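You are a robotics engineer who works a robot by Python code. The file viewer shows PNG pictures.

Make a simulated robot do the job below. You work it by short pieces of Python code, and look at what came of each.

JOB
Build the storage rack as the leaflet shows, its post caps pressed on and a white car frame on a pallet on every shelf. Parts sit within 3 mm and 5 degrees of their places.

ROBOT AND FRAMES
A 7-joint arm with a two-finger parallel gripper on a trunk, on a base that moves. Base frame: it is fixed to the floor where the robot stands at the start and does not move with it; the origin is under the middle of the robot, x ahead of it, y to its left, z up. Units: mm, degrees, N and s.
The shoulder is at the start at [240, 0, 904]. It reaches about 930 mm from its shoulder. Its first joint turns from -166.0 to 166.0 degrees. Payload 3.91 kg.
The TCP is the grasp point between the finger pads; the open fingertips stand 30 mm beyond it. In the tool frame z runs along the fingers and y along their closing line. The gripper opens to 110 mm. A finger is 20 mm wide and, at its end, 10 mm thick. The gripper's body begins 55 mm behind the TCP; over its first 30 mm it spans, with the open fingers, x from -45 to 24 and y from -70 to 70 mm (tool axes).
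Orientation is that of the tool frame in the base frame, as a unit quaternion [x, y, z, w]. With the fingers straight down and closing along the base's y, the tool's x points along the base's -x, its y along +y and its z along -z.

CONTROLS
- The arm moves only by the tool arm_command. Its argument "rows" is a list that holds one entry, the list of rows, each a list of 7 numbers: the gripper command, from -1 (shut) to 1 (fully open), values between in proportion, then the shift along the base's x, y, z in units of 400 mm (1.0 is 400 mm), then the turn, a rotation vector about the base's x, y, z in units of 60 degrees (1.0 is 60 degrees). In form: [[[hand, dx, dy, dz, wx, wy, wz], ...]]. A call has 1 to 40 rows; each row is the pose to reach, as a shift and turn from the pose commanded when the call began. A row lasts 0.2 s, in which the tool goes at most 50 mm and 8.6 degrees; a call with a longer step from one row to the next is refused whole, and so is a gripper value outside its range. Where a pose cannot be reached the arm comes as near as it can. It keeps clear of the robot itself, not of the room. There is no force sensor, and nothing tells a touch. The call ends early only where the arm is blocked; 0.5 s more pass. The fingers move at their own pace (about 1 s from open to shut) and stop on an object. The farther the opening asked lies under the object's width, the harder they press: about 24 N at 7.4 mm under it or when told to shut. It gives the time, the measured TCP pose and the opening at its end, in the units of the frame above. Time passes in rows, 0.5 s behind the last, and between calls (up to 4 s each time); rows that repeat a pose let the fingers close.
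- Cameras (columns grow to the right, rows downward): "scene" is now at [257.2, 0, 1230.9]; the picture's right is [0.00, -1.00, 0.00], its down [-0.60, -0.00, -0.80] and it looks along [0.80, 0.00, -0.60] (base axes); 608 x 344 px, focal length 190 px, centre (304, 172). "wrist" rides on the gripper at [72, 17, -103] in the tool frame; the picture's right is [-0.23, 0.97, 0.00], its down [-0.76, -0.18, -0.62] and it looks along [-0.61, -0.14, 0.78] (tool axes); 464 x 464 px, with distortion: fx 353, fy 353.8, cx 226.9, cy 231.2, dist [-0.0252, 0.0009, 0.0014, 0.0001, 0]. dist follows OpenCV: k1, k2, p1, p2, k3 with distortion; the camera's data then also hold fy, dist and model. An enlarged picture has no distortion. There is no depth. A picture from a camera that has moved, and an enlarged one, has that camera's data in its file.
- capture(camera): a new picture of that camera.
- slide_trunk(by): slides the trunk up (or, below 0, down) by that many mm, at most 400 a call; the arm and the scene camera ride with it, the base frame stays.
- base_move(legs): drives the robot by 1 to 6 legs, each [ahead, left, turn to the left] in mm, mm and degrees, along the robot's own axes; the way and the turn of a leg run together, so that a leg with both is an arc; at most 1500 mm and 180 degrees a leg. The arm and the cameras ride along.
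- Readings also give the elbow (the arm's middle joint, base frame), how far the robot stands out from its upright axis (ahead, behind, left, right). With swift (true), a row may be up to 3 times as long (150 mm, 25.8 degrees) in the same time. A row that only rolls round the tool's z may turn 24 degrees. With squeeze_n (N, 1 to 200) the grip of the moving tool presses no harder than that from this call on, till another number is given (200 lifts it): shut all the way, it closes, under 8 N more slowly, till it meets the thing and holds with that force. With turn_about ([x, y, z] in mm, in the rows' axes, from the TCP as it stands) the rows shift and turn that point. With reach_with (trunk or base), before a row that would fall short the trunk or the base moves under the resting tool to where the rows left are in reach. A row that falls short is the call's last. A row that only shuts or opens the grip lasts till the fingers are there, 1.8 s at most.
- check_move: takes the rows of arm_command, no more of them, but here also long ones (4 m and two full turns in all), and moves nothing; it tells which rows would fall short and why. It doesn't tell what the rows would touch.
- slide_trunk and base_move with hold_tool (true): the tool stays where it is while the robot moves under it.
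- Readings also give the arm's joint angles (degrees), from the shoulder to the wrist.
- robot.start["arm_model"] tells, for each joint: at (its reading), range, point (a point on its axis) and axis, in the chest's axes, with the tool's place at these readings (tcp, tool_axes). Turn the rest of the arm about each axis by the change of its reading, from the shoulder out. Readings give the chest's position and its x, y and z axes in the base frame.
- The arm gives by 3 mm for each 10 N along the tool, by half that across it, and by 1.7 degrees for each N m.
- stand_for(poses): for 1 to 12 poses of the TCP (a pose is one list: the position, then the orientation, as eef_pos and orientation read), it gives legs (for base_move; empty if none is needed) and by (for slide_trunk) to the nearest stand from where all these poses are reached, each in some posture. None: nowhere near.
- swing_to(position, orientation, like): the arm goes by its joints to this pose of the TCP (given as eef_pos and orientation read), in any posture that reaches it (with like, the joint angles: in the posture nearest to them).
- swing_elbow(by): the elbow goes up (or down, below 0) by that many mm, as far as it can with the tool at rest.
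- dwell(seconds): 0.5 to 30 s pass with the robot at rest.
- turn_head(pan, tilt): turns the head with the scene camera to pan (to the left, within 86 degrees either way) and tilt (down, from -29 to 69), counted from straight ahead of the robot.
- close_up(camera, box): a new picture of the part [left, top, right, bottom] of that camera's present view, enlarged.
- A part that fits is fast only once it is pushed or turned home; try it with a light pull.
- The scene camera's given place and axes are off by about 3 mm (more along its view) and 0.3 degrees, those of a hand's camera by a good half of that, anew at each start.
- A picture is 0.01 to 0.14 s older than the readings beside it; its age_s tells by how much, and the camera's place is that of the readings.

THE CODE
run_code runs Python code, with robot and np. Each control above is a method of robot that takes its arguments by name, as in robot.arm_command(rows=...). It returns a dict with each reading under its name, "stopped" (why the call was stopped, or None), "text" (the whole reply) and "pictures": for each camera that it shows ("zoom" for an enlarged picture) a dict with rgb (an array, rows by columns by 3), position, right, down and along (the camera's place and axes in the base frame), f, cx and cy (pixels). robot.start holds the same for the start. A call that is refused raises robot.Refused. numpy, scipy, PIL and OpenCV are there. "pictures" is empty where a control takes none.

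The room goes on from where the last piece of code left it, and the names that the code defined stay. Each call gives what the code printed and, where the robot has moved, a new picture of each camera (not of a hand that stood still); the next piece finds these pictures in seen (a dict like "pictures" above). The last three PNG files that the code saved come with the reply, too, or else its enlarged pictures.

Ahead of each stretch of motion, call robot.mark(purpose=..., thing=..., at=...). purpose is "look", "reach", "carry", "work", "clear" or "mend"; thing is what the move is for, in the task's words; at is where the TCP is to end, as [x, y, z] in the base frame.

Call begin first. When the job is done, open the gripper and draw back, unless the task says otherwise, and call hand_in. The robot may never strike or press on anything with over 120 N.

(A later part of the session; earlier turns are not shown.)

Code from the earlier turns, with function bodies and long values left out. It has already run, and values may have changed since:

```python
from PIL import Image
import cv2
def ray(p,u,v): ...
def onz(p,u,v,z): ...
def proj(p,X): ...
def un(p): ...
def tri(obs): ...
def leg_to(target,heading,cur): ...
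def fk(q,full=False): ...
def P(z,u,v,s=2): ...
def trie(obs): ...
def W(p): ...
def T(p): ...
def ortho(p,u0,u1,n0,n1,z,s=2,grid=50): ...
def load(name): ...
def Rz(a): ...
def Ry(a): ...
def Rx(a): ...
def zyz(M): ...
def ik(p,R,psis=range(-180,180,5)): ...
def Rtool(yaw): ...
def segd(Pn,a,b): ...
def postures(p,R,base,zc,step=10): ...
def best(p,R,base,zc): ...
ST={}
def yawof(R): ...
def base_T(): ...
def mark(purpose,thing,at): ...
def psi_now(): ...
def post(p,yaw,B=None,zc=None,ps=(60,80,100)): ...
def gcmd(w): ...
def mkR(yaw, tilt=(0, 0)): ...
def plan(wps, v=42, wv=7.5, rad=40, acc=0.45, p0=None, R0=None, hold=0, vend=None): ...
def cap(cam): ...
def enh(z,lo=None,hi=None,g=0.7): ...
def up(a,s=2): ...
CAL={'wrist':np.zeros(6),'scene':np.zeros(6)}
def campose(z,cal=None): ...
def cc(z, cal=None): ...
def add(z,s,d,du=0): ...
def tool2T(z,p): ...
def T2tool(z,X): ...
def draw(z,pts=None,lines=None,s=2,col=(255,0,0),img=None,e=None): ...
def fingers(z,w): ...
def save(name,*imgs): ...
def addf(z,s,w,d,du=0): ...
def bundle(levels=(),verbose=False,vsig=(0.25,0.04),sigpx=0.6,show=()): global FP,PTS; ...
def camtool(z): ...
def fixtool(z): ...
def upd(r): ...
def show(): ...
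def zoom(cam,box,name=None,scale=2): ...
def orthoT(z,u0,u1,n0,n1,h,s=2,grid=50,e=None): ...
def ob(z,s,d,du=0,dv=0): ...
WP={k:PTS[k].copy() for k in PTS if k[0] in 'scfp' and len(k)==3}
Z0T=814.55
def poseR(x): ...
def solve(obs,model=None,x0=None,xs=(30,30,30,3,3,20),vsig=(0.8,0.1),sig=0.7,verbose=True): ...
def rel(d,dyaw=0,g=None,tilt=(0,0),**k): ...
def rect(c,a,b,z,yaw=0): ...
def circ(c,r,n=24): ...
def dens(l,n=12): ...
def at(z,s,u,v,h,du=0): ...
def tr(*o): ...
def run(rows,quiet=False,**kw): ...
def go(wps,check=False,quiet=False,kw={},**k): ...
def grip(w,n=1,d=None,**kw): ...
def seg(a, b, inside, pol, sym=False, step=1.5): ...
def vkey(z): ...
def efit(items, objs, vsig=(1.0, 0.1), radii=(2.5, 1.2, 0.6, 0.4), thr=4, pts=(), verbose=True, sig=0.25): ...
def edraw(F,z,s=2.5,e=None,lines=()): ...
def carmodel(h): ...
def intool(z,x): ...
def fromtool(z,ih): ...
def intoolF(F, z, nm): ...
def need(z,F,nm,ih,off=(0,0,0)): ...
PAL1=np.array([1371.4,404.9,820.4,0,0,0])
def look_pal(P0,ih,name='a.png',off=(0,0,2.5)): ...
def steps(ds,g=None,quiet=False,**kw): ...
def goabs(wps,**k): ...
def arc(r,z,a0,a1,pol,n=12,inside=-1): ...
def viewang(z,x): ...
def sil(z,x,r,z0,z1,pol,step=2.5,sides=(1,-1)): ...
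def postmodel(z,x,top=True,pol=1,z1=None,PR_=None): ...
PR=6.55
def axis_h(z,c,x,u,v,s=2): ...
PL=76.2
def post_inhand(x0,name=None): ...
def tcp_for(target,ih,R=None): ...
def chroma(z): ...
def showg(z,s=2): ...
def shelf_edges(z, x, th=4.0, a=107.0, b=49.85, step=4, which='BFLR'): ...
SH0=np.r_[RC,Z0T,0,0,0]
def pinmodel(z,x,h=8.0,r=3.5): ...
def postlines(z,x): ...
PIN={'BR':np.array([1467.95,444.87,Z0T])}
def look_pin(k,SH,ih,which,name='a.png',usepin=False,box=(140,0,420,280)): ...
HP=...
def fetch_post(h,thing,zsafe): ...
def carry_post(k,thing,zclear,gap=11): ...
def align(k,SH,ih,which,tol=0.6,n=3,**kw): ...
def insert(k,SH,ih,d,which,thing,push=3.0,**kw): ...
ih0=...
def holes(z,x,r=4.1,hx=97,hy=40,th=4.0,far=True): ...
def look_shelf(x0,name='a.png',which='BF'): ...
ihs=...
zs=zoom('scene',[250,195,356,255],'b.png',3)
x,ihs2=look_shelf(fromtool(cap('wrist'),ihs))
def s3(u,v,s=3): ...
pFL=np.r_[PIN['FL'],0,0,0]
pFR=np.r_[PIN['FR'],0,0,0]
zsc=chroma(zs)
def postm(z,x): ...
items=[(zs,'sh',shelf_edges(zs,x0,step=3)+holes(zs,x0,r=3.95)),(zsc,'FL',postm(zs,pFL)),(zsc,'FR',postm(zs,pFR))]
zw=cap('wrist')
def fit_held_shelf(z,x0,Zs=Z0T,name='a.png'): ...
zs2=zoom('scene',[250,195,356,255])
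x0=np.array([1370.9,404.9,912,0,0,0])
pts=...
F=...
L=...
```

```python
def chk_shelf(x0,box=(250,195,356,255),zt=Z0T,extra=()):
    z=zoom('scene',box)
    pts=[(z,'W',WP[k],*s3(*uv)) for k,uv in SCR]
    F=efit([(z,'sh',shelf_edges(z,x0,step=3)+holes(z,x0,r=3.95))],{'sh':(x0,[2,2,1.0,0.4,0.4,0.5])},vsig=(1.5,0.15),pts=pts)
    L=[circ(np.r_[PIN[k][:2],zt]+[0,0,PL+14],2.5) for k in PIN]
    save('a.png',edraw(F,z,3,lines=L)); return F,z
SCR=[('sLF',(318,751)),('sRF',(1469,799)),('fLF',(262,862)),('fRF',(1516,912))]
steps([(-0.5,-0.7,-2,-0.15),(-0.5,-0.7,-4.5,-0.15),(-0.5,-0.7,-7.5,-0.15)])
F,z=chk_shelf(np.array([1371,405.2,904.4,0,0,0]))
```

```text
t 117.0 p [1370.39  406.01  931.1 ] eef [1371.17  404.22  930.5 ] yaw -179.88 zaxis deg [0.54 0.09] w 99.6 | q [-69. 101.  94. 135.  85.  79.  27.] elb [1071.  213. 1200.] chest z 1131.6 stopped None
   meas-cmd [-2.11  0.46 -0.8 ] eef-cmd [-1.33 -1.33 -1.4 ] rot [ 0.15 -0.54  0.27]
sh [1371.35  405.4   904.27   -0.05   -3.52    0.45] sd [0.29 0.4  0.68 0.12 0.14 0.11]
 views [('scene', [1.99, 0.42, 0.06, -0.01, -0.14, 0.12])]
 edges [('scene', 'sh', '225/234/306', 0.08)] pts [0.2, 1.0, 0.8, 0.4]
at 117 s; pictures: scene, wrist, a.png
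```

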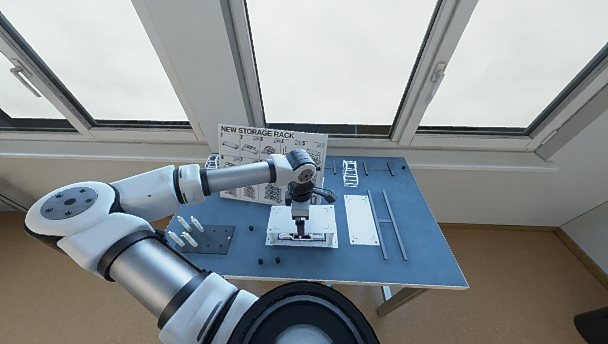

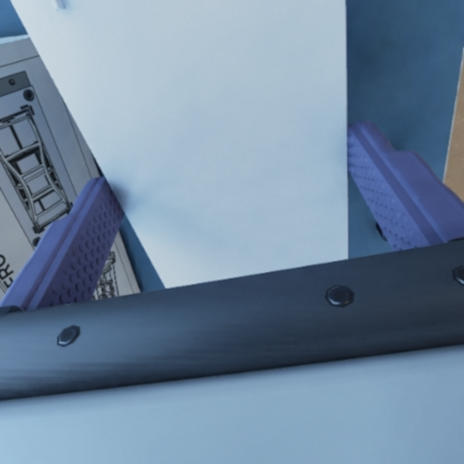

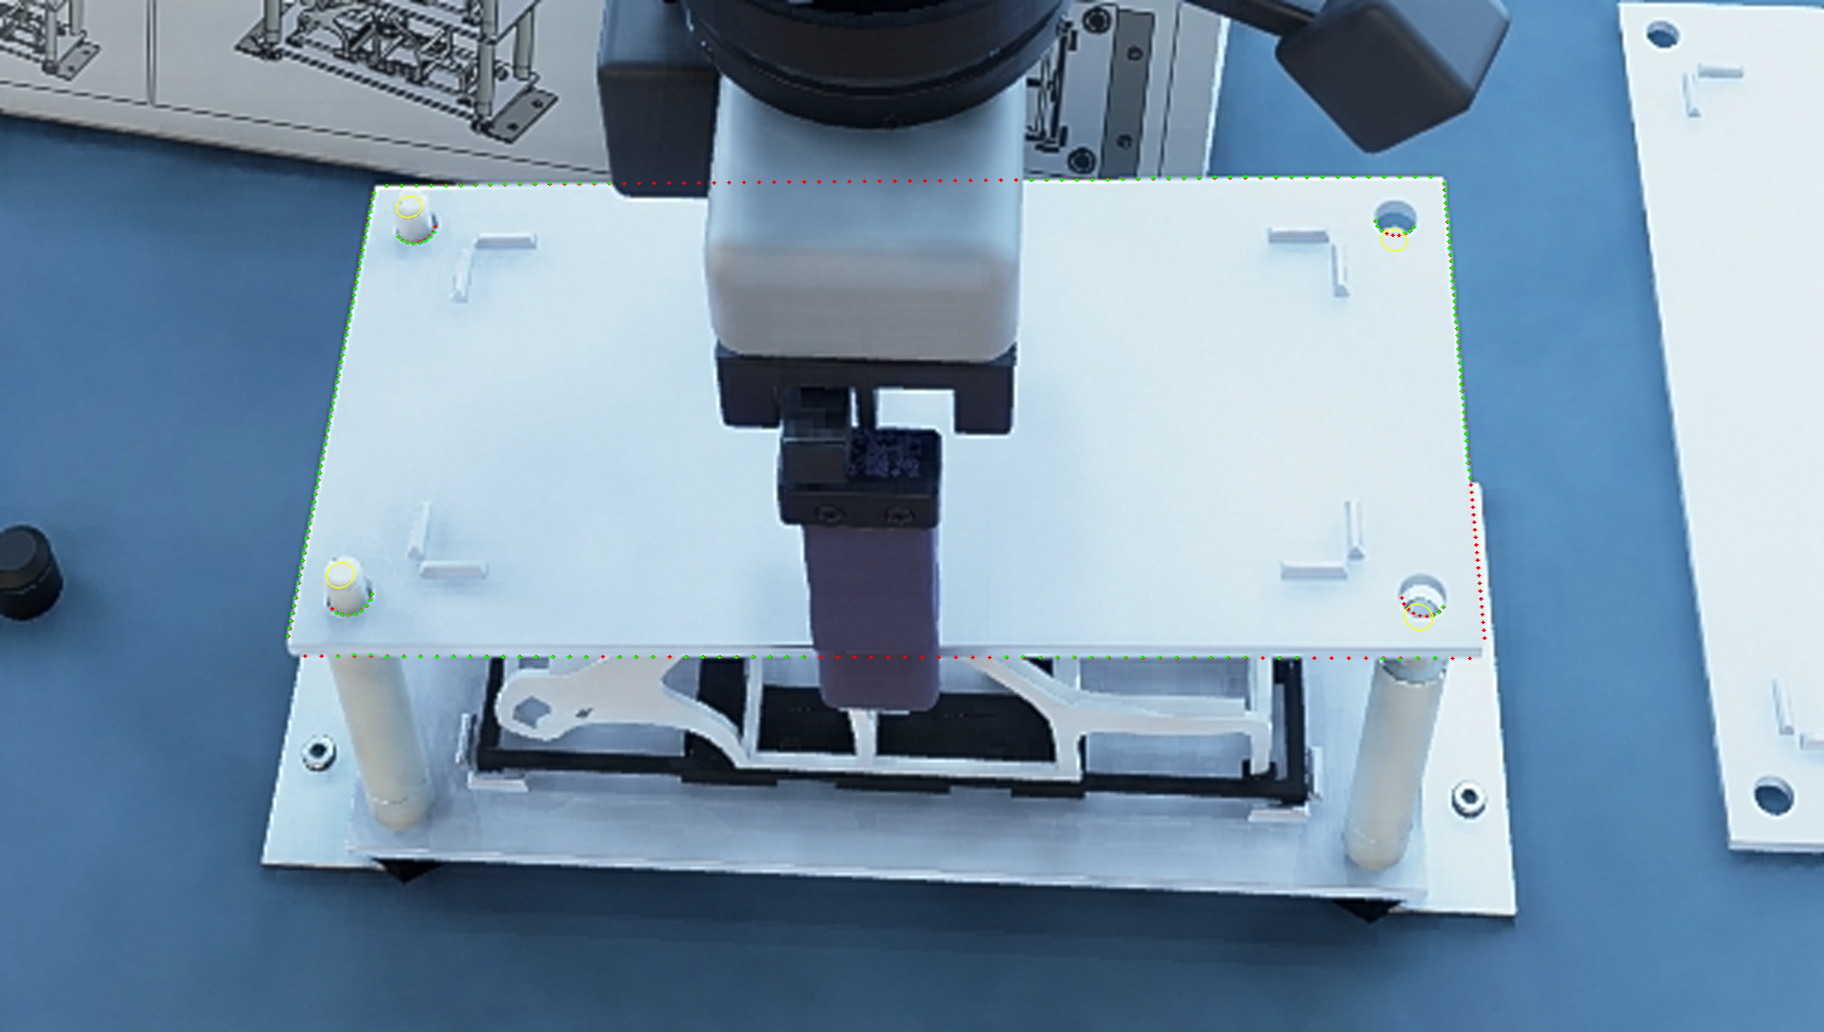

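```python
def crops(z,cs,r=22,s=10,e=(120,255,1.6),lines=None,c=None):
    out=[]
    a=enh(z,*e)
    for (u,v) in cs:
        u0,v0=int(u-r),int(v-r); b=cv2.resize(a[max(v0,0):v0+2*r,max(u0,0):u0+2*r],None,fx=s,fy=s,interpolation=cv2.INTER_CUBIC).copy()
        for l in (lines or []):
            q=(proj(c,l)-[u0,v0]+0.5)*s-0.5; cv2.polylines(b,[np.round(q*16).astype(np.int32)],False,(255,0,0),1,cv2.LINE_AA,4)
        out.append(b)
    return np.hstack(out)
cs=[(413/3,225/3),(348/3,600/3),(1395/3,225/3),(1420/3,625/3)]
c=F['_cam'](z)
L=[circ(PIN[k]+[0,0,PL+14],2.5) for k in PIN]+[circ(PIN[k]+[0,0,PL],PR) for k in ('FR',)]+[F['_tw']('sh',circ([sx*97,sy*40,h],3.95)) for sx in (1,-1) for sy in (1,-1) for h in (0,-4)]
Image.fromarray(np.vstack([crops(z,cs),crops(z,cs,lines=L,c=c)])).save('a.png')
print(F['_tw']('sh',[[sx*97,sy*40,-4] for sx in (1,-1) for sy in (1,-1)]))
```

```text
[[1468.1   446.16  906.18]
 [1468.73  366.17  906.29]
 [1274.47  444.62  894.27]
 [1275.1   364.63  894.38]]
at 117 s; pictures: a.png
```

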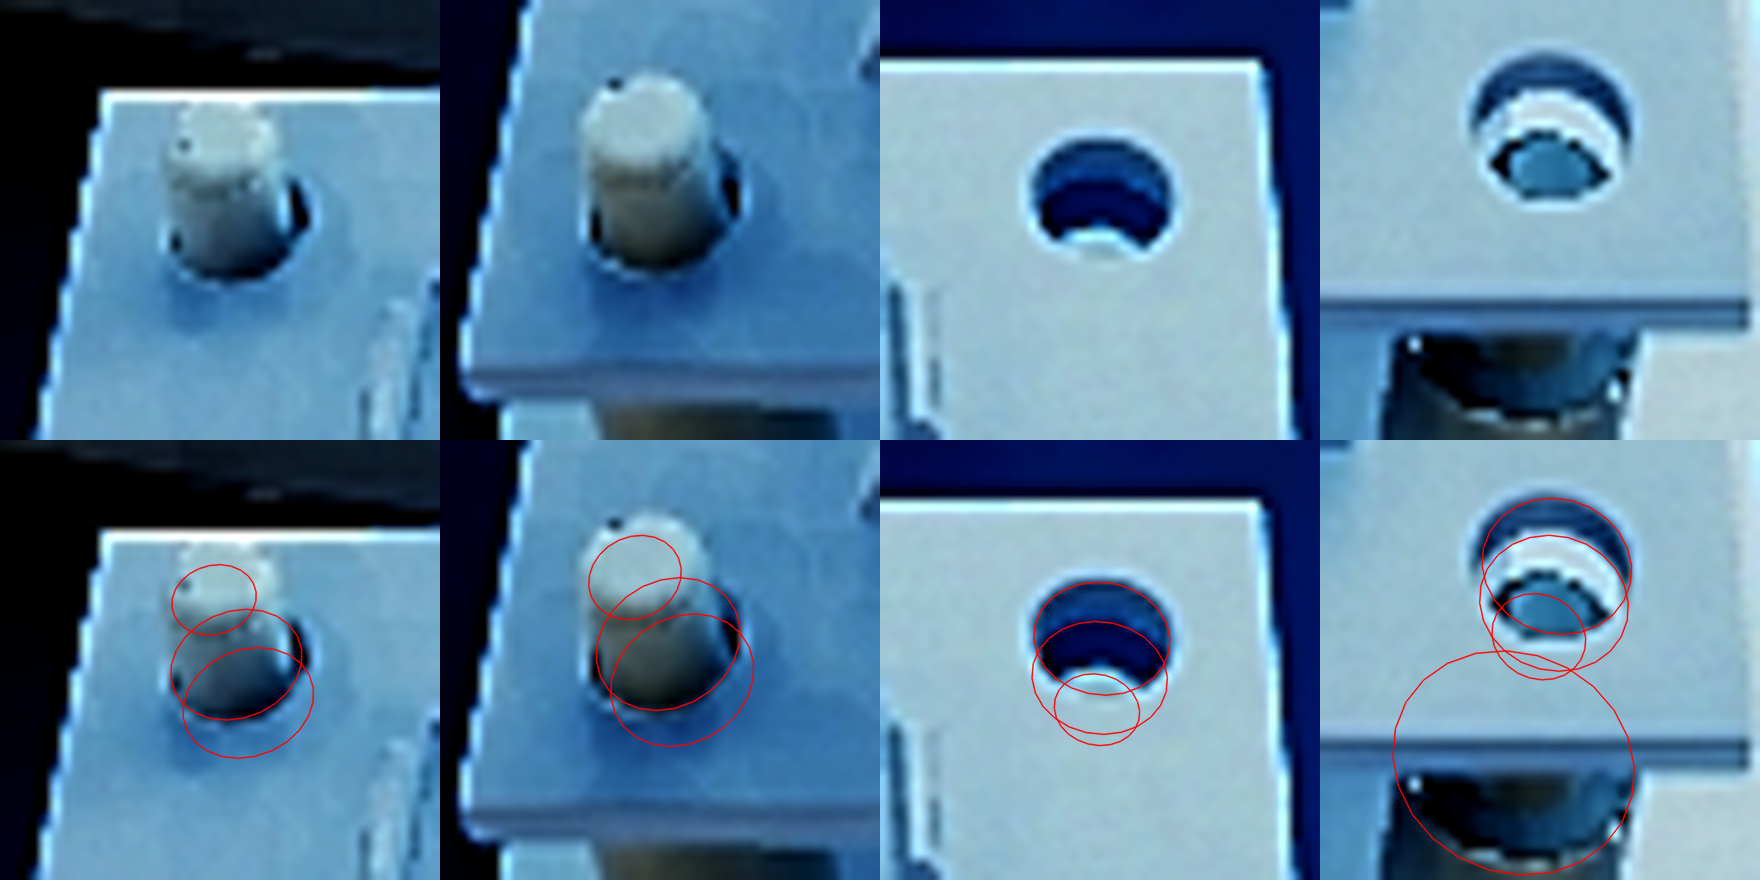

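```python
mark('work','first shelf',[1371,405,921.3])
steps([(-0.3,-0.9,0.3,-0.55),(-0.3,-0.9,0,-0.55),(-0.3,-0.9,-3,-0.55)])
F,z=chk_shelf(np.array([1371,405.0,901.3,0,-3.5,0]))
c=F['_cam'](z)
Image.fromarray(crops(z,cs)).save('b.png')
```

```text
t 118.1 p [1369.83  403.46  931.26] eef [1370.06  405.06  930.6 ] yaw 179.57 zaxis deg [0.43 0.43] w 99.2 | q [-69. 101.  94. 136.  85.  79.  27.] elb [1069.  211. 1197.] chest z 1131.8 stopped None
   meas-cmd [-2.37 -1.19  2.36] eef-cmd [-2.14  0.41  1.7 ] rot [ 0.49 -0.43  0.27]
sh [1370.15  404.62  902.47    0.21   -4.19   -0.25] sd [0.29 0.39 0.68 0.11 0.13 0.1 ]
 views [('scene', [0.48, 0.56, 1.49, -0.04, -0.04, 0.01])]
 edges [('scene', 'sh', '229/247/306', 0.06)] pts [0.4, 0.9, 0.4, 0.6]
at 118 s; pictures: scene, wrist, a.png, b.png
```

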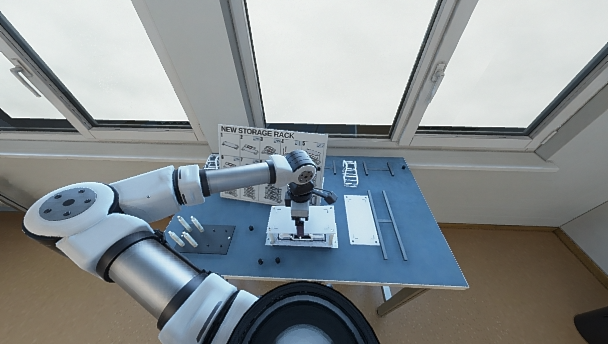

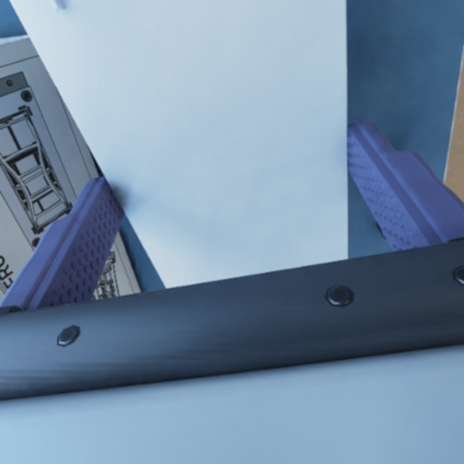

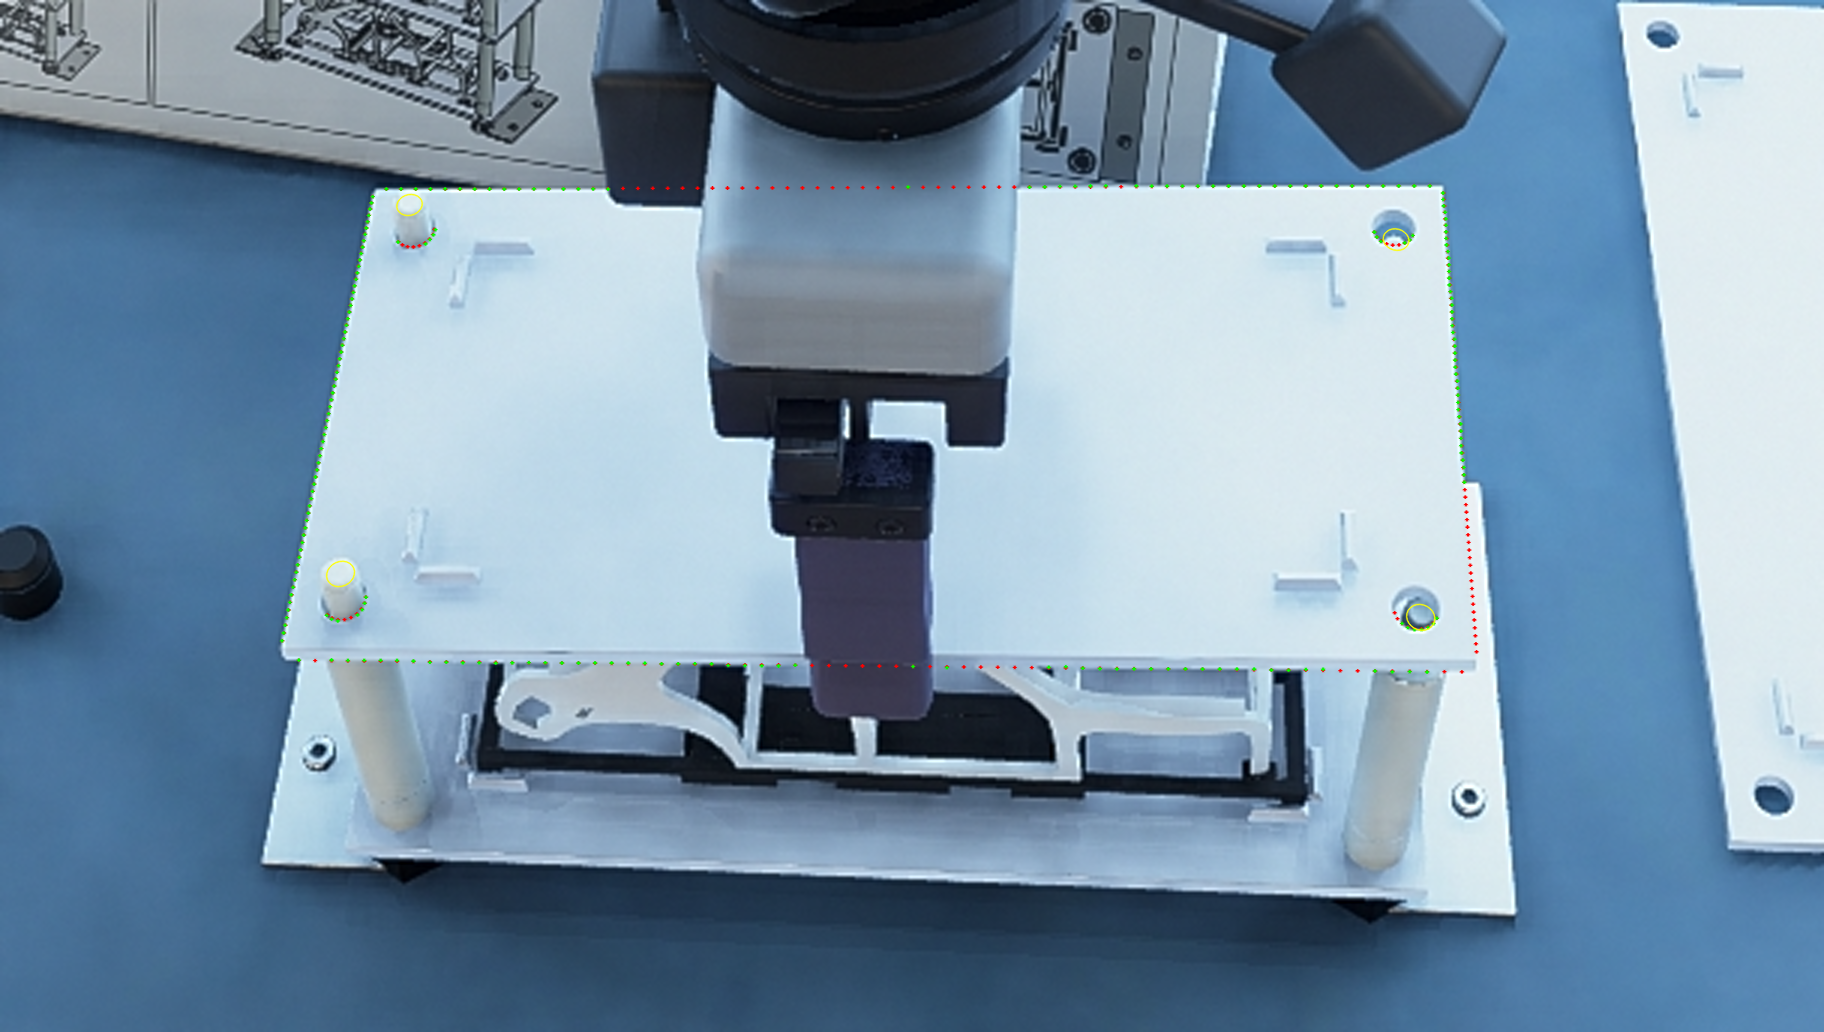

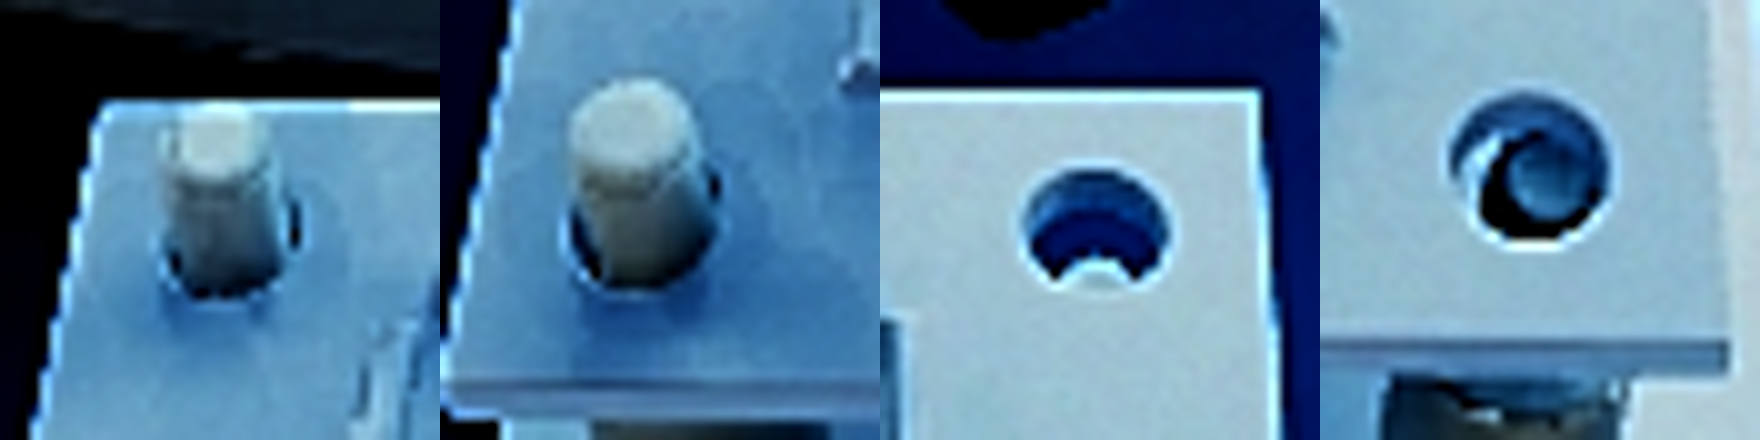

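```python
mark('mend','first shelf',[1371,405,934])
steps([(0.2,0.2,3,0.1),(0.2,0.2,5.5,0.1)])
zA=z
F,z=chk_shelf(np.array([1370.6,404.8,905.3,0,-4,0]))
c=F['_cam'](z)
L=[circ(PIN[k]+[0,0,PL+14],2.5) for k in PIN]+[F['_tw']('sh',circ([sx*97,sy*40,h],3.95)) for sx in (1,-1) for sy in (1,-1) for h in (-4,)]
Image.fromarray(np.vstack([crops(zs2,cs),crops(z,cs),crops(z,cs,lines=L,c=c)])).save('b.png')
print(F['_tw']('sh',[[sx*97,sy*40,-4] for sx in (1,-1) for sy in (1,-1)]))
```

```text
t 118.7 p [1371.04  404.32  933.4 ] eef [1371.8   403.79  934.3 ] yaw 179.68 zaxis deg [-0.09  0.1 ] w 99.2 | q [-69. 101.  93. 136.  84.  80.  27.] elb [1067.  215. 1202.] chest z 1131.5 stopped None
   meas-cmd [-1.36 -0.53 -1.  ] eef-cmd [-0.6  -1.06 -0.1 ] rot [0.16 0.09 0.28]
sh [1369.88  403.76  905.89   -0.3    -3.85   -0.2 ] sd [0.29 0.4  0.68 0.11 0.12 0.1 ]
 views [('scene', [-0.09, 0.59, 0.7, -0.01, -0.01, -0.02])]
 edges [('scene', 'sh', '228/238/306', 0.06)] pts [0.4, 0.7, 0.4, 0.7]
[[1467.08  443.41  908.21]
 [1466.78  363.41  908.61]
 [1273.52  444.06  895.19]
 [1273.22  364.06  895.58]]
at 119 s; pictures: scene, wrist, a.png, b.png
```

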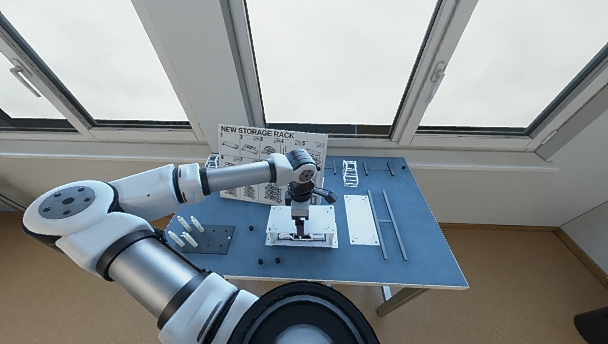

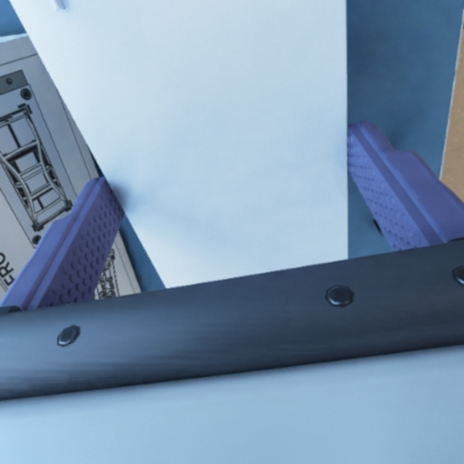

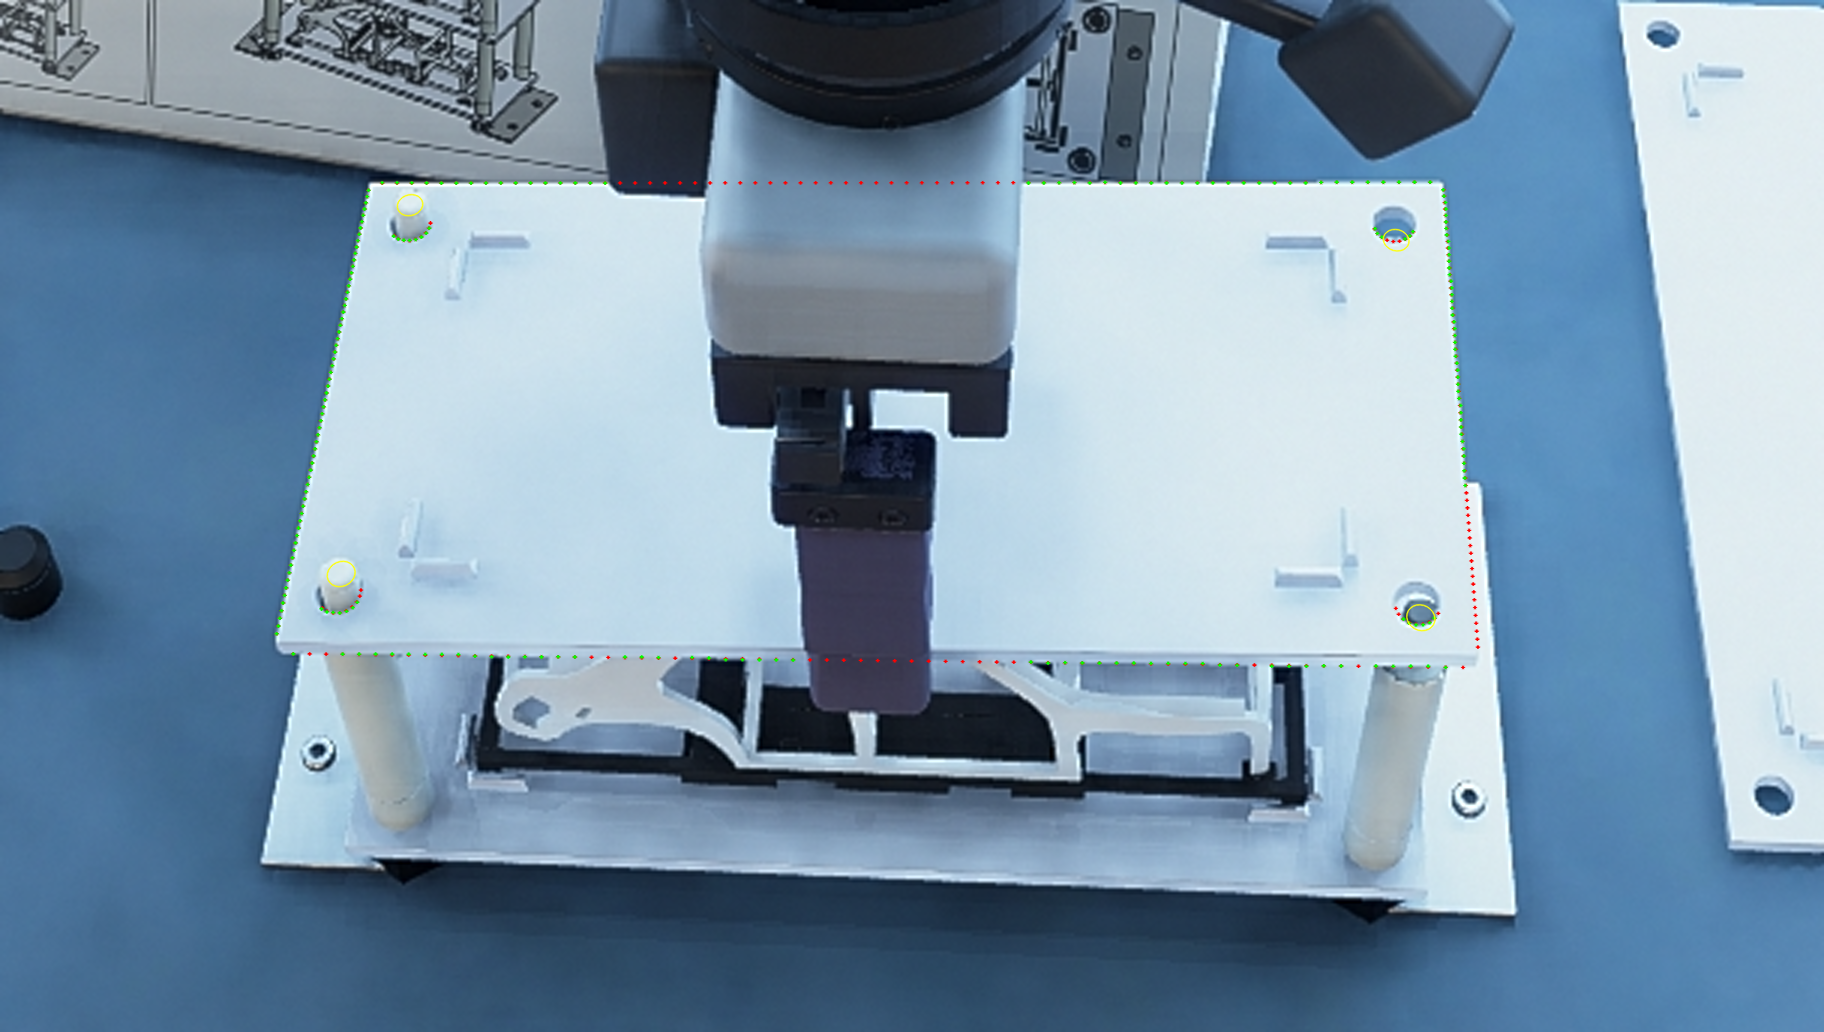

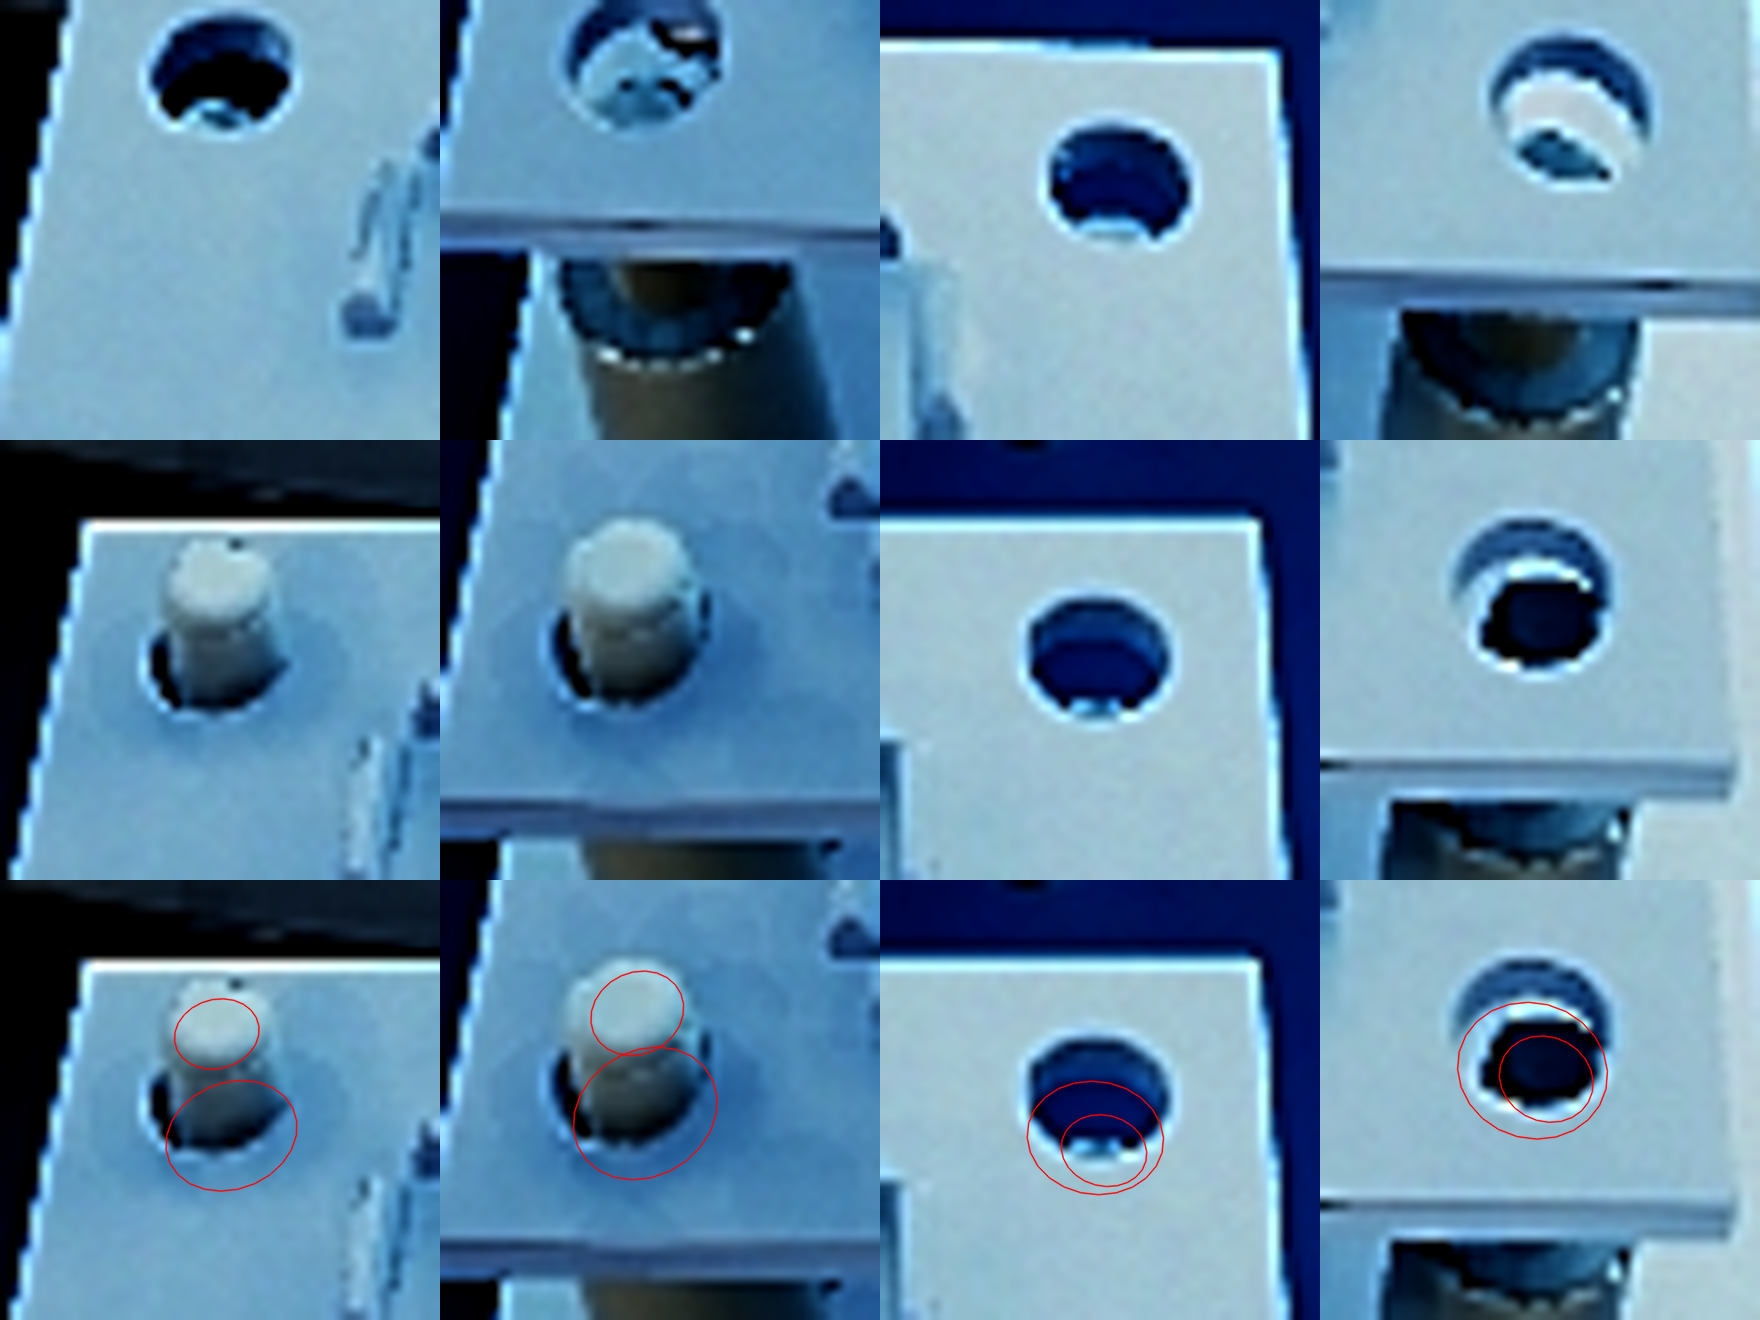

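```python
def steps6(ds,g=None,quiet=False,**kw):
    g=ST['g'] if g is None else g
    r=run([[gcmd(g),*[float(v) for v in W(d_[:3])/400],*[float(v) for v in W(d_[3:6])/60]] for d_ in ds],quiet,**kw); ST['g']=g; return r
def look4(x0,prev=None):
    F,z=chk_shelf(np.array(x0,float)); c=F['_cam'](z)
    L=[circ(PIN[k]+[0,0,PL+14],2.5) for k in PIN]+[F['_tw']('sh',circ([sx*97,sy*40,h],3.95)) for sx in (1,-1) for sy in (1,-1) for h in (-4,)]
    Image.fromarray(np.vstack([crops(z,cs,e=(60,255,1.3)),crops(z,cs,lines=L,c=c,e=(60,255,1.3))])).save('b.png')
    print(F['_tw']('sh',[[sx*97,sy*40,-4] for sx in (1,-1) for sy in (1,-1)])); return F,z
steps6([(0.7,0,0,-1.5,0,-0.25),(0.7,0,-1.5,-1.5,0,-0.25),(0.7,0,-3.6,-1.5,0,-0.25)])
F,z=look4([1370.6,403.5,902.3,-1.6,-3.8,-0.4])
```

```text
t 119.6 p [1371.5   404.96  931.38] eef [1372.29  405.64  932.  ] yaw 179.15 zaxis deg [-0.02 -1.41] w 99.2 | q [-68. 101.  94. 135.  84.  80.  28.] elb [1071.  221. 1202.] chest z 1131.6 stopped None
   meas-cmd [-1.6   0.11  0.58] eef-cmd [-0.81  0.79  1.2 ] rot [0.15 0.02 0.  ]
sh [1371.04  404.48  903.36   -1.62   -3.8    -0.67] sd [0.29 0.39 0.68 0.12 0.13 0.1 ]
 views [('scene', [-0.04, 0.63, 0.98, -0.02, -0.02, -0.02])]
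 edges [('scene', 'sh', '225/243/306', 0.08)] pts [0.4, 0.8, 0.3, 0.7]
[[1468.59  443.31  904.74]
 [1467.59  363.35  906.94]
 [1275.03  445.39  891.81]
 [1274.03  365.43  894.01]]
at 120 s; pictures: scene, wrist, a.png, b.png
```

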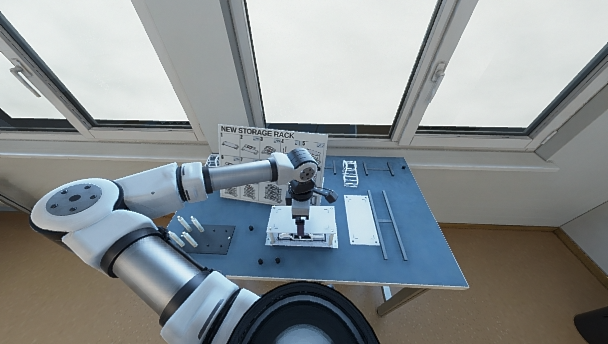

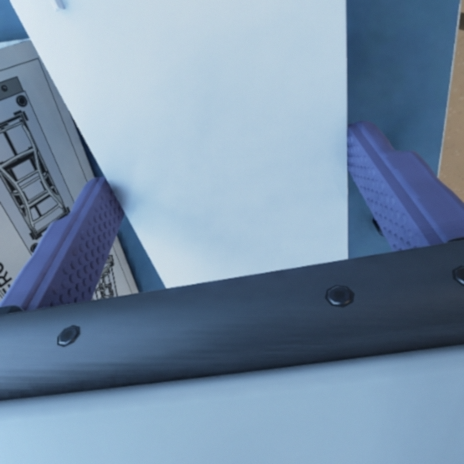

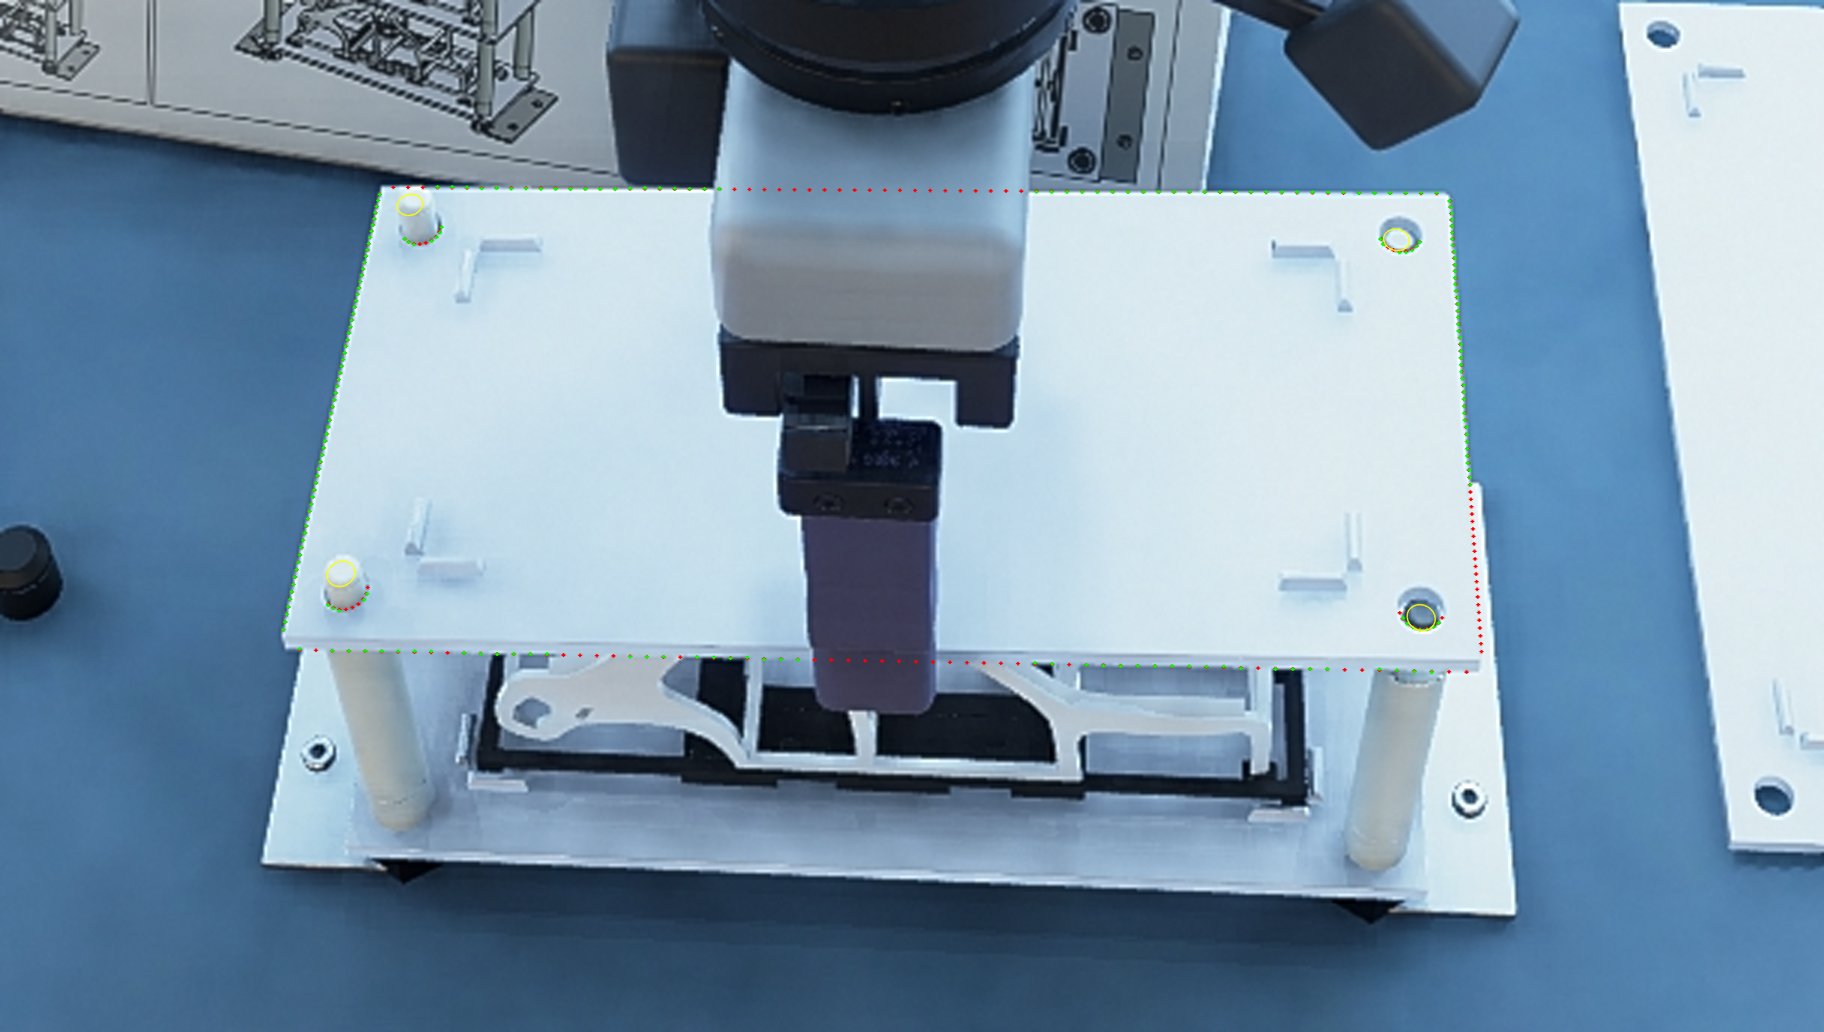

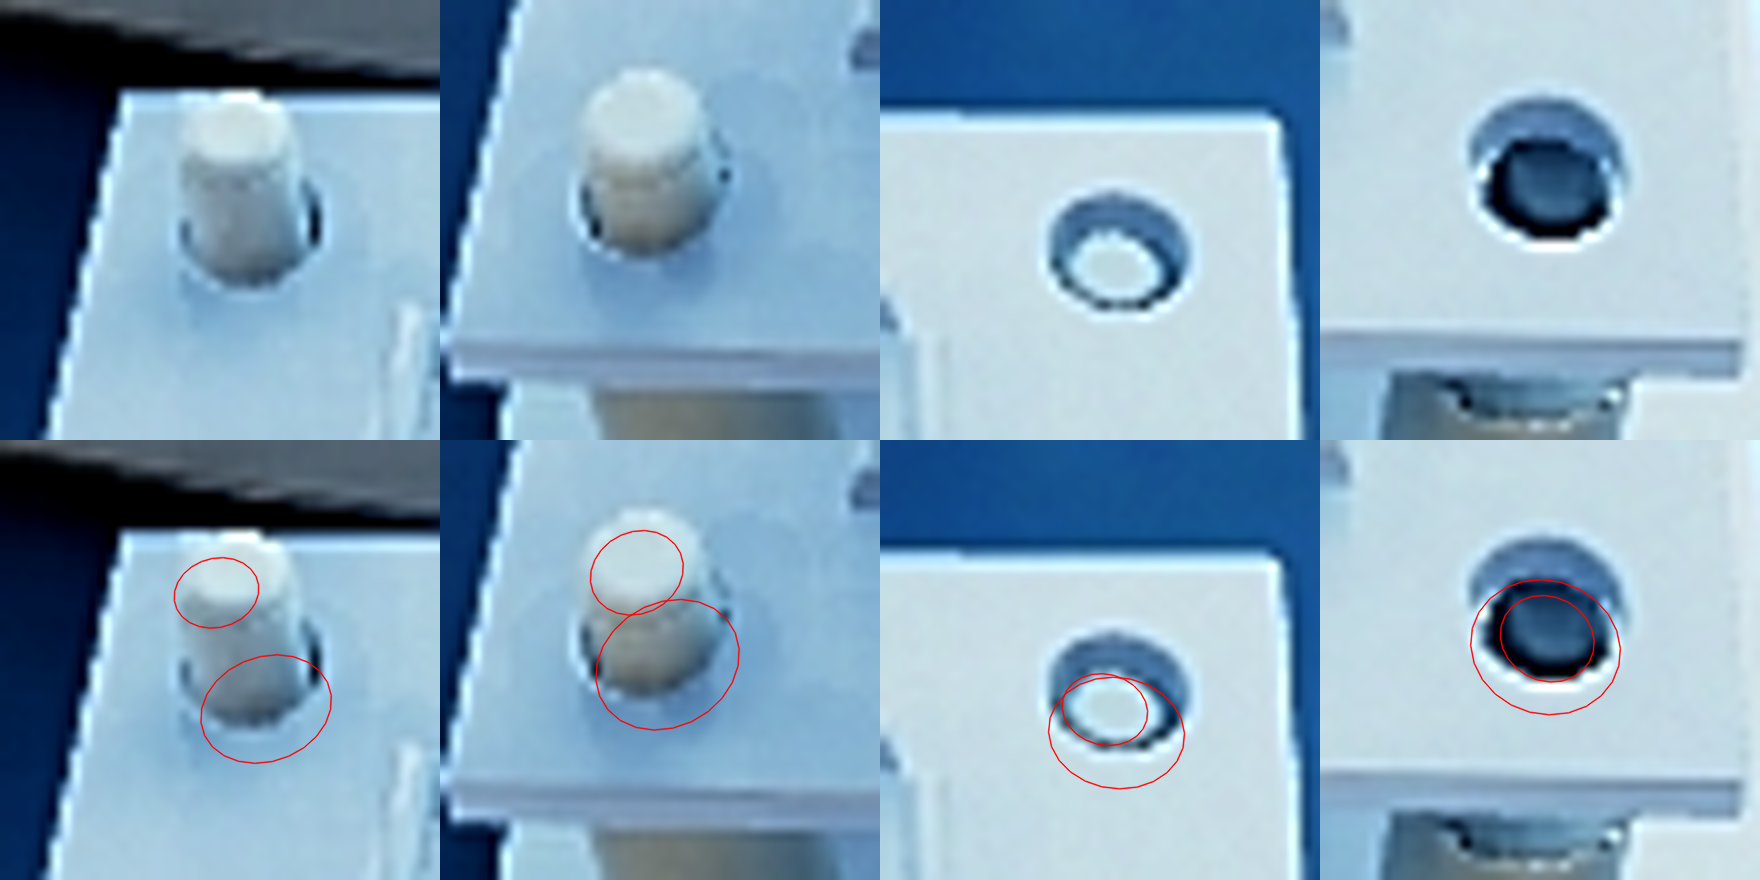

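```python
steps6([(0,0.2,-0.7,0,0,0.6),(0,0.2,-1.2,0,0,0.6),(0,-0.2,-3,0.75,0,0.6),(0,-0.6,-5,1.5,0,0.6)])
F,z=look4([1371,404.8,898.4,0,-2,0])
```

```text
t 120.7 p [1372.39  404.89  925.9 ] eef [1372.46  404.44  926.1 ] yaw 179.78 zaxis deg [-0.06 -0.12] w 99.5 | q [-68. 101.  95. 136.  86.  79.  26.] elb [1070.  219. 1198.] chest z 1131.6 stopped None
   meas-cmd [-0.71  0.64  0.1 ] eef-cmd [-0.64  0.19  0.3 ] rot [-0.06  0.07  0.03]
sh [1371.83  403.68  898.44   -0.08   -1.43   -0.15] sd [0.29 0.39 0.68 0.12 0.13 0.1 ]
 views [('scene', [-0.44, 0.33, 0.32, -0.02, 0.01, -0.04])]
 edges [('scene', 'sh', '219/225/306', 0.06)] pts [0.3, 0.7, 0.3, 0.8]
[[1469.    443.42  896.82]
 [1468.79  363.42  896.92]
 [1275.07  443.93  891.97]
 [1274.85  363.93  892.07]]
at 121 s; pictures: scene, wrist, a.png, b.png
```

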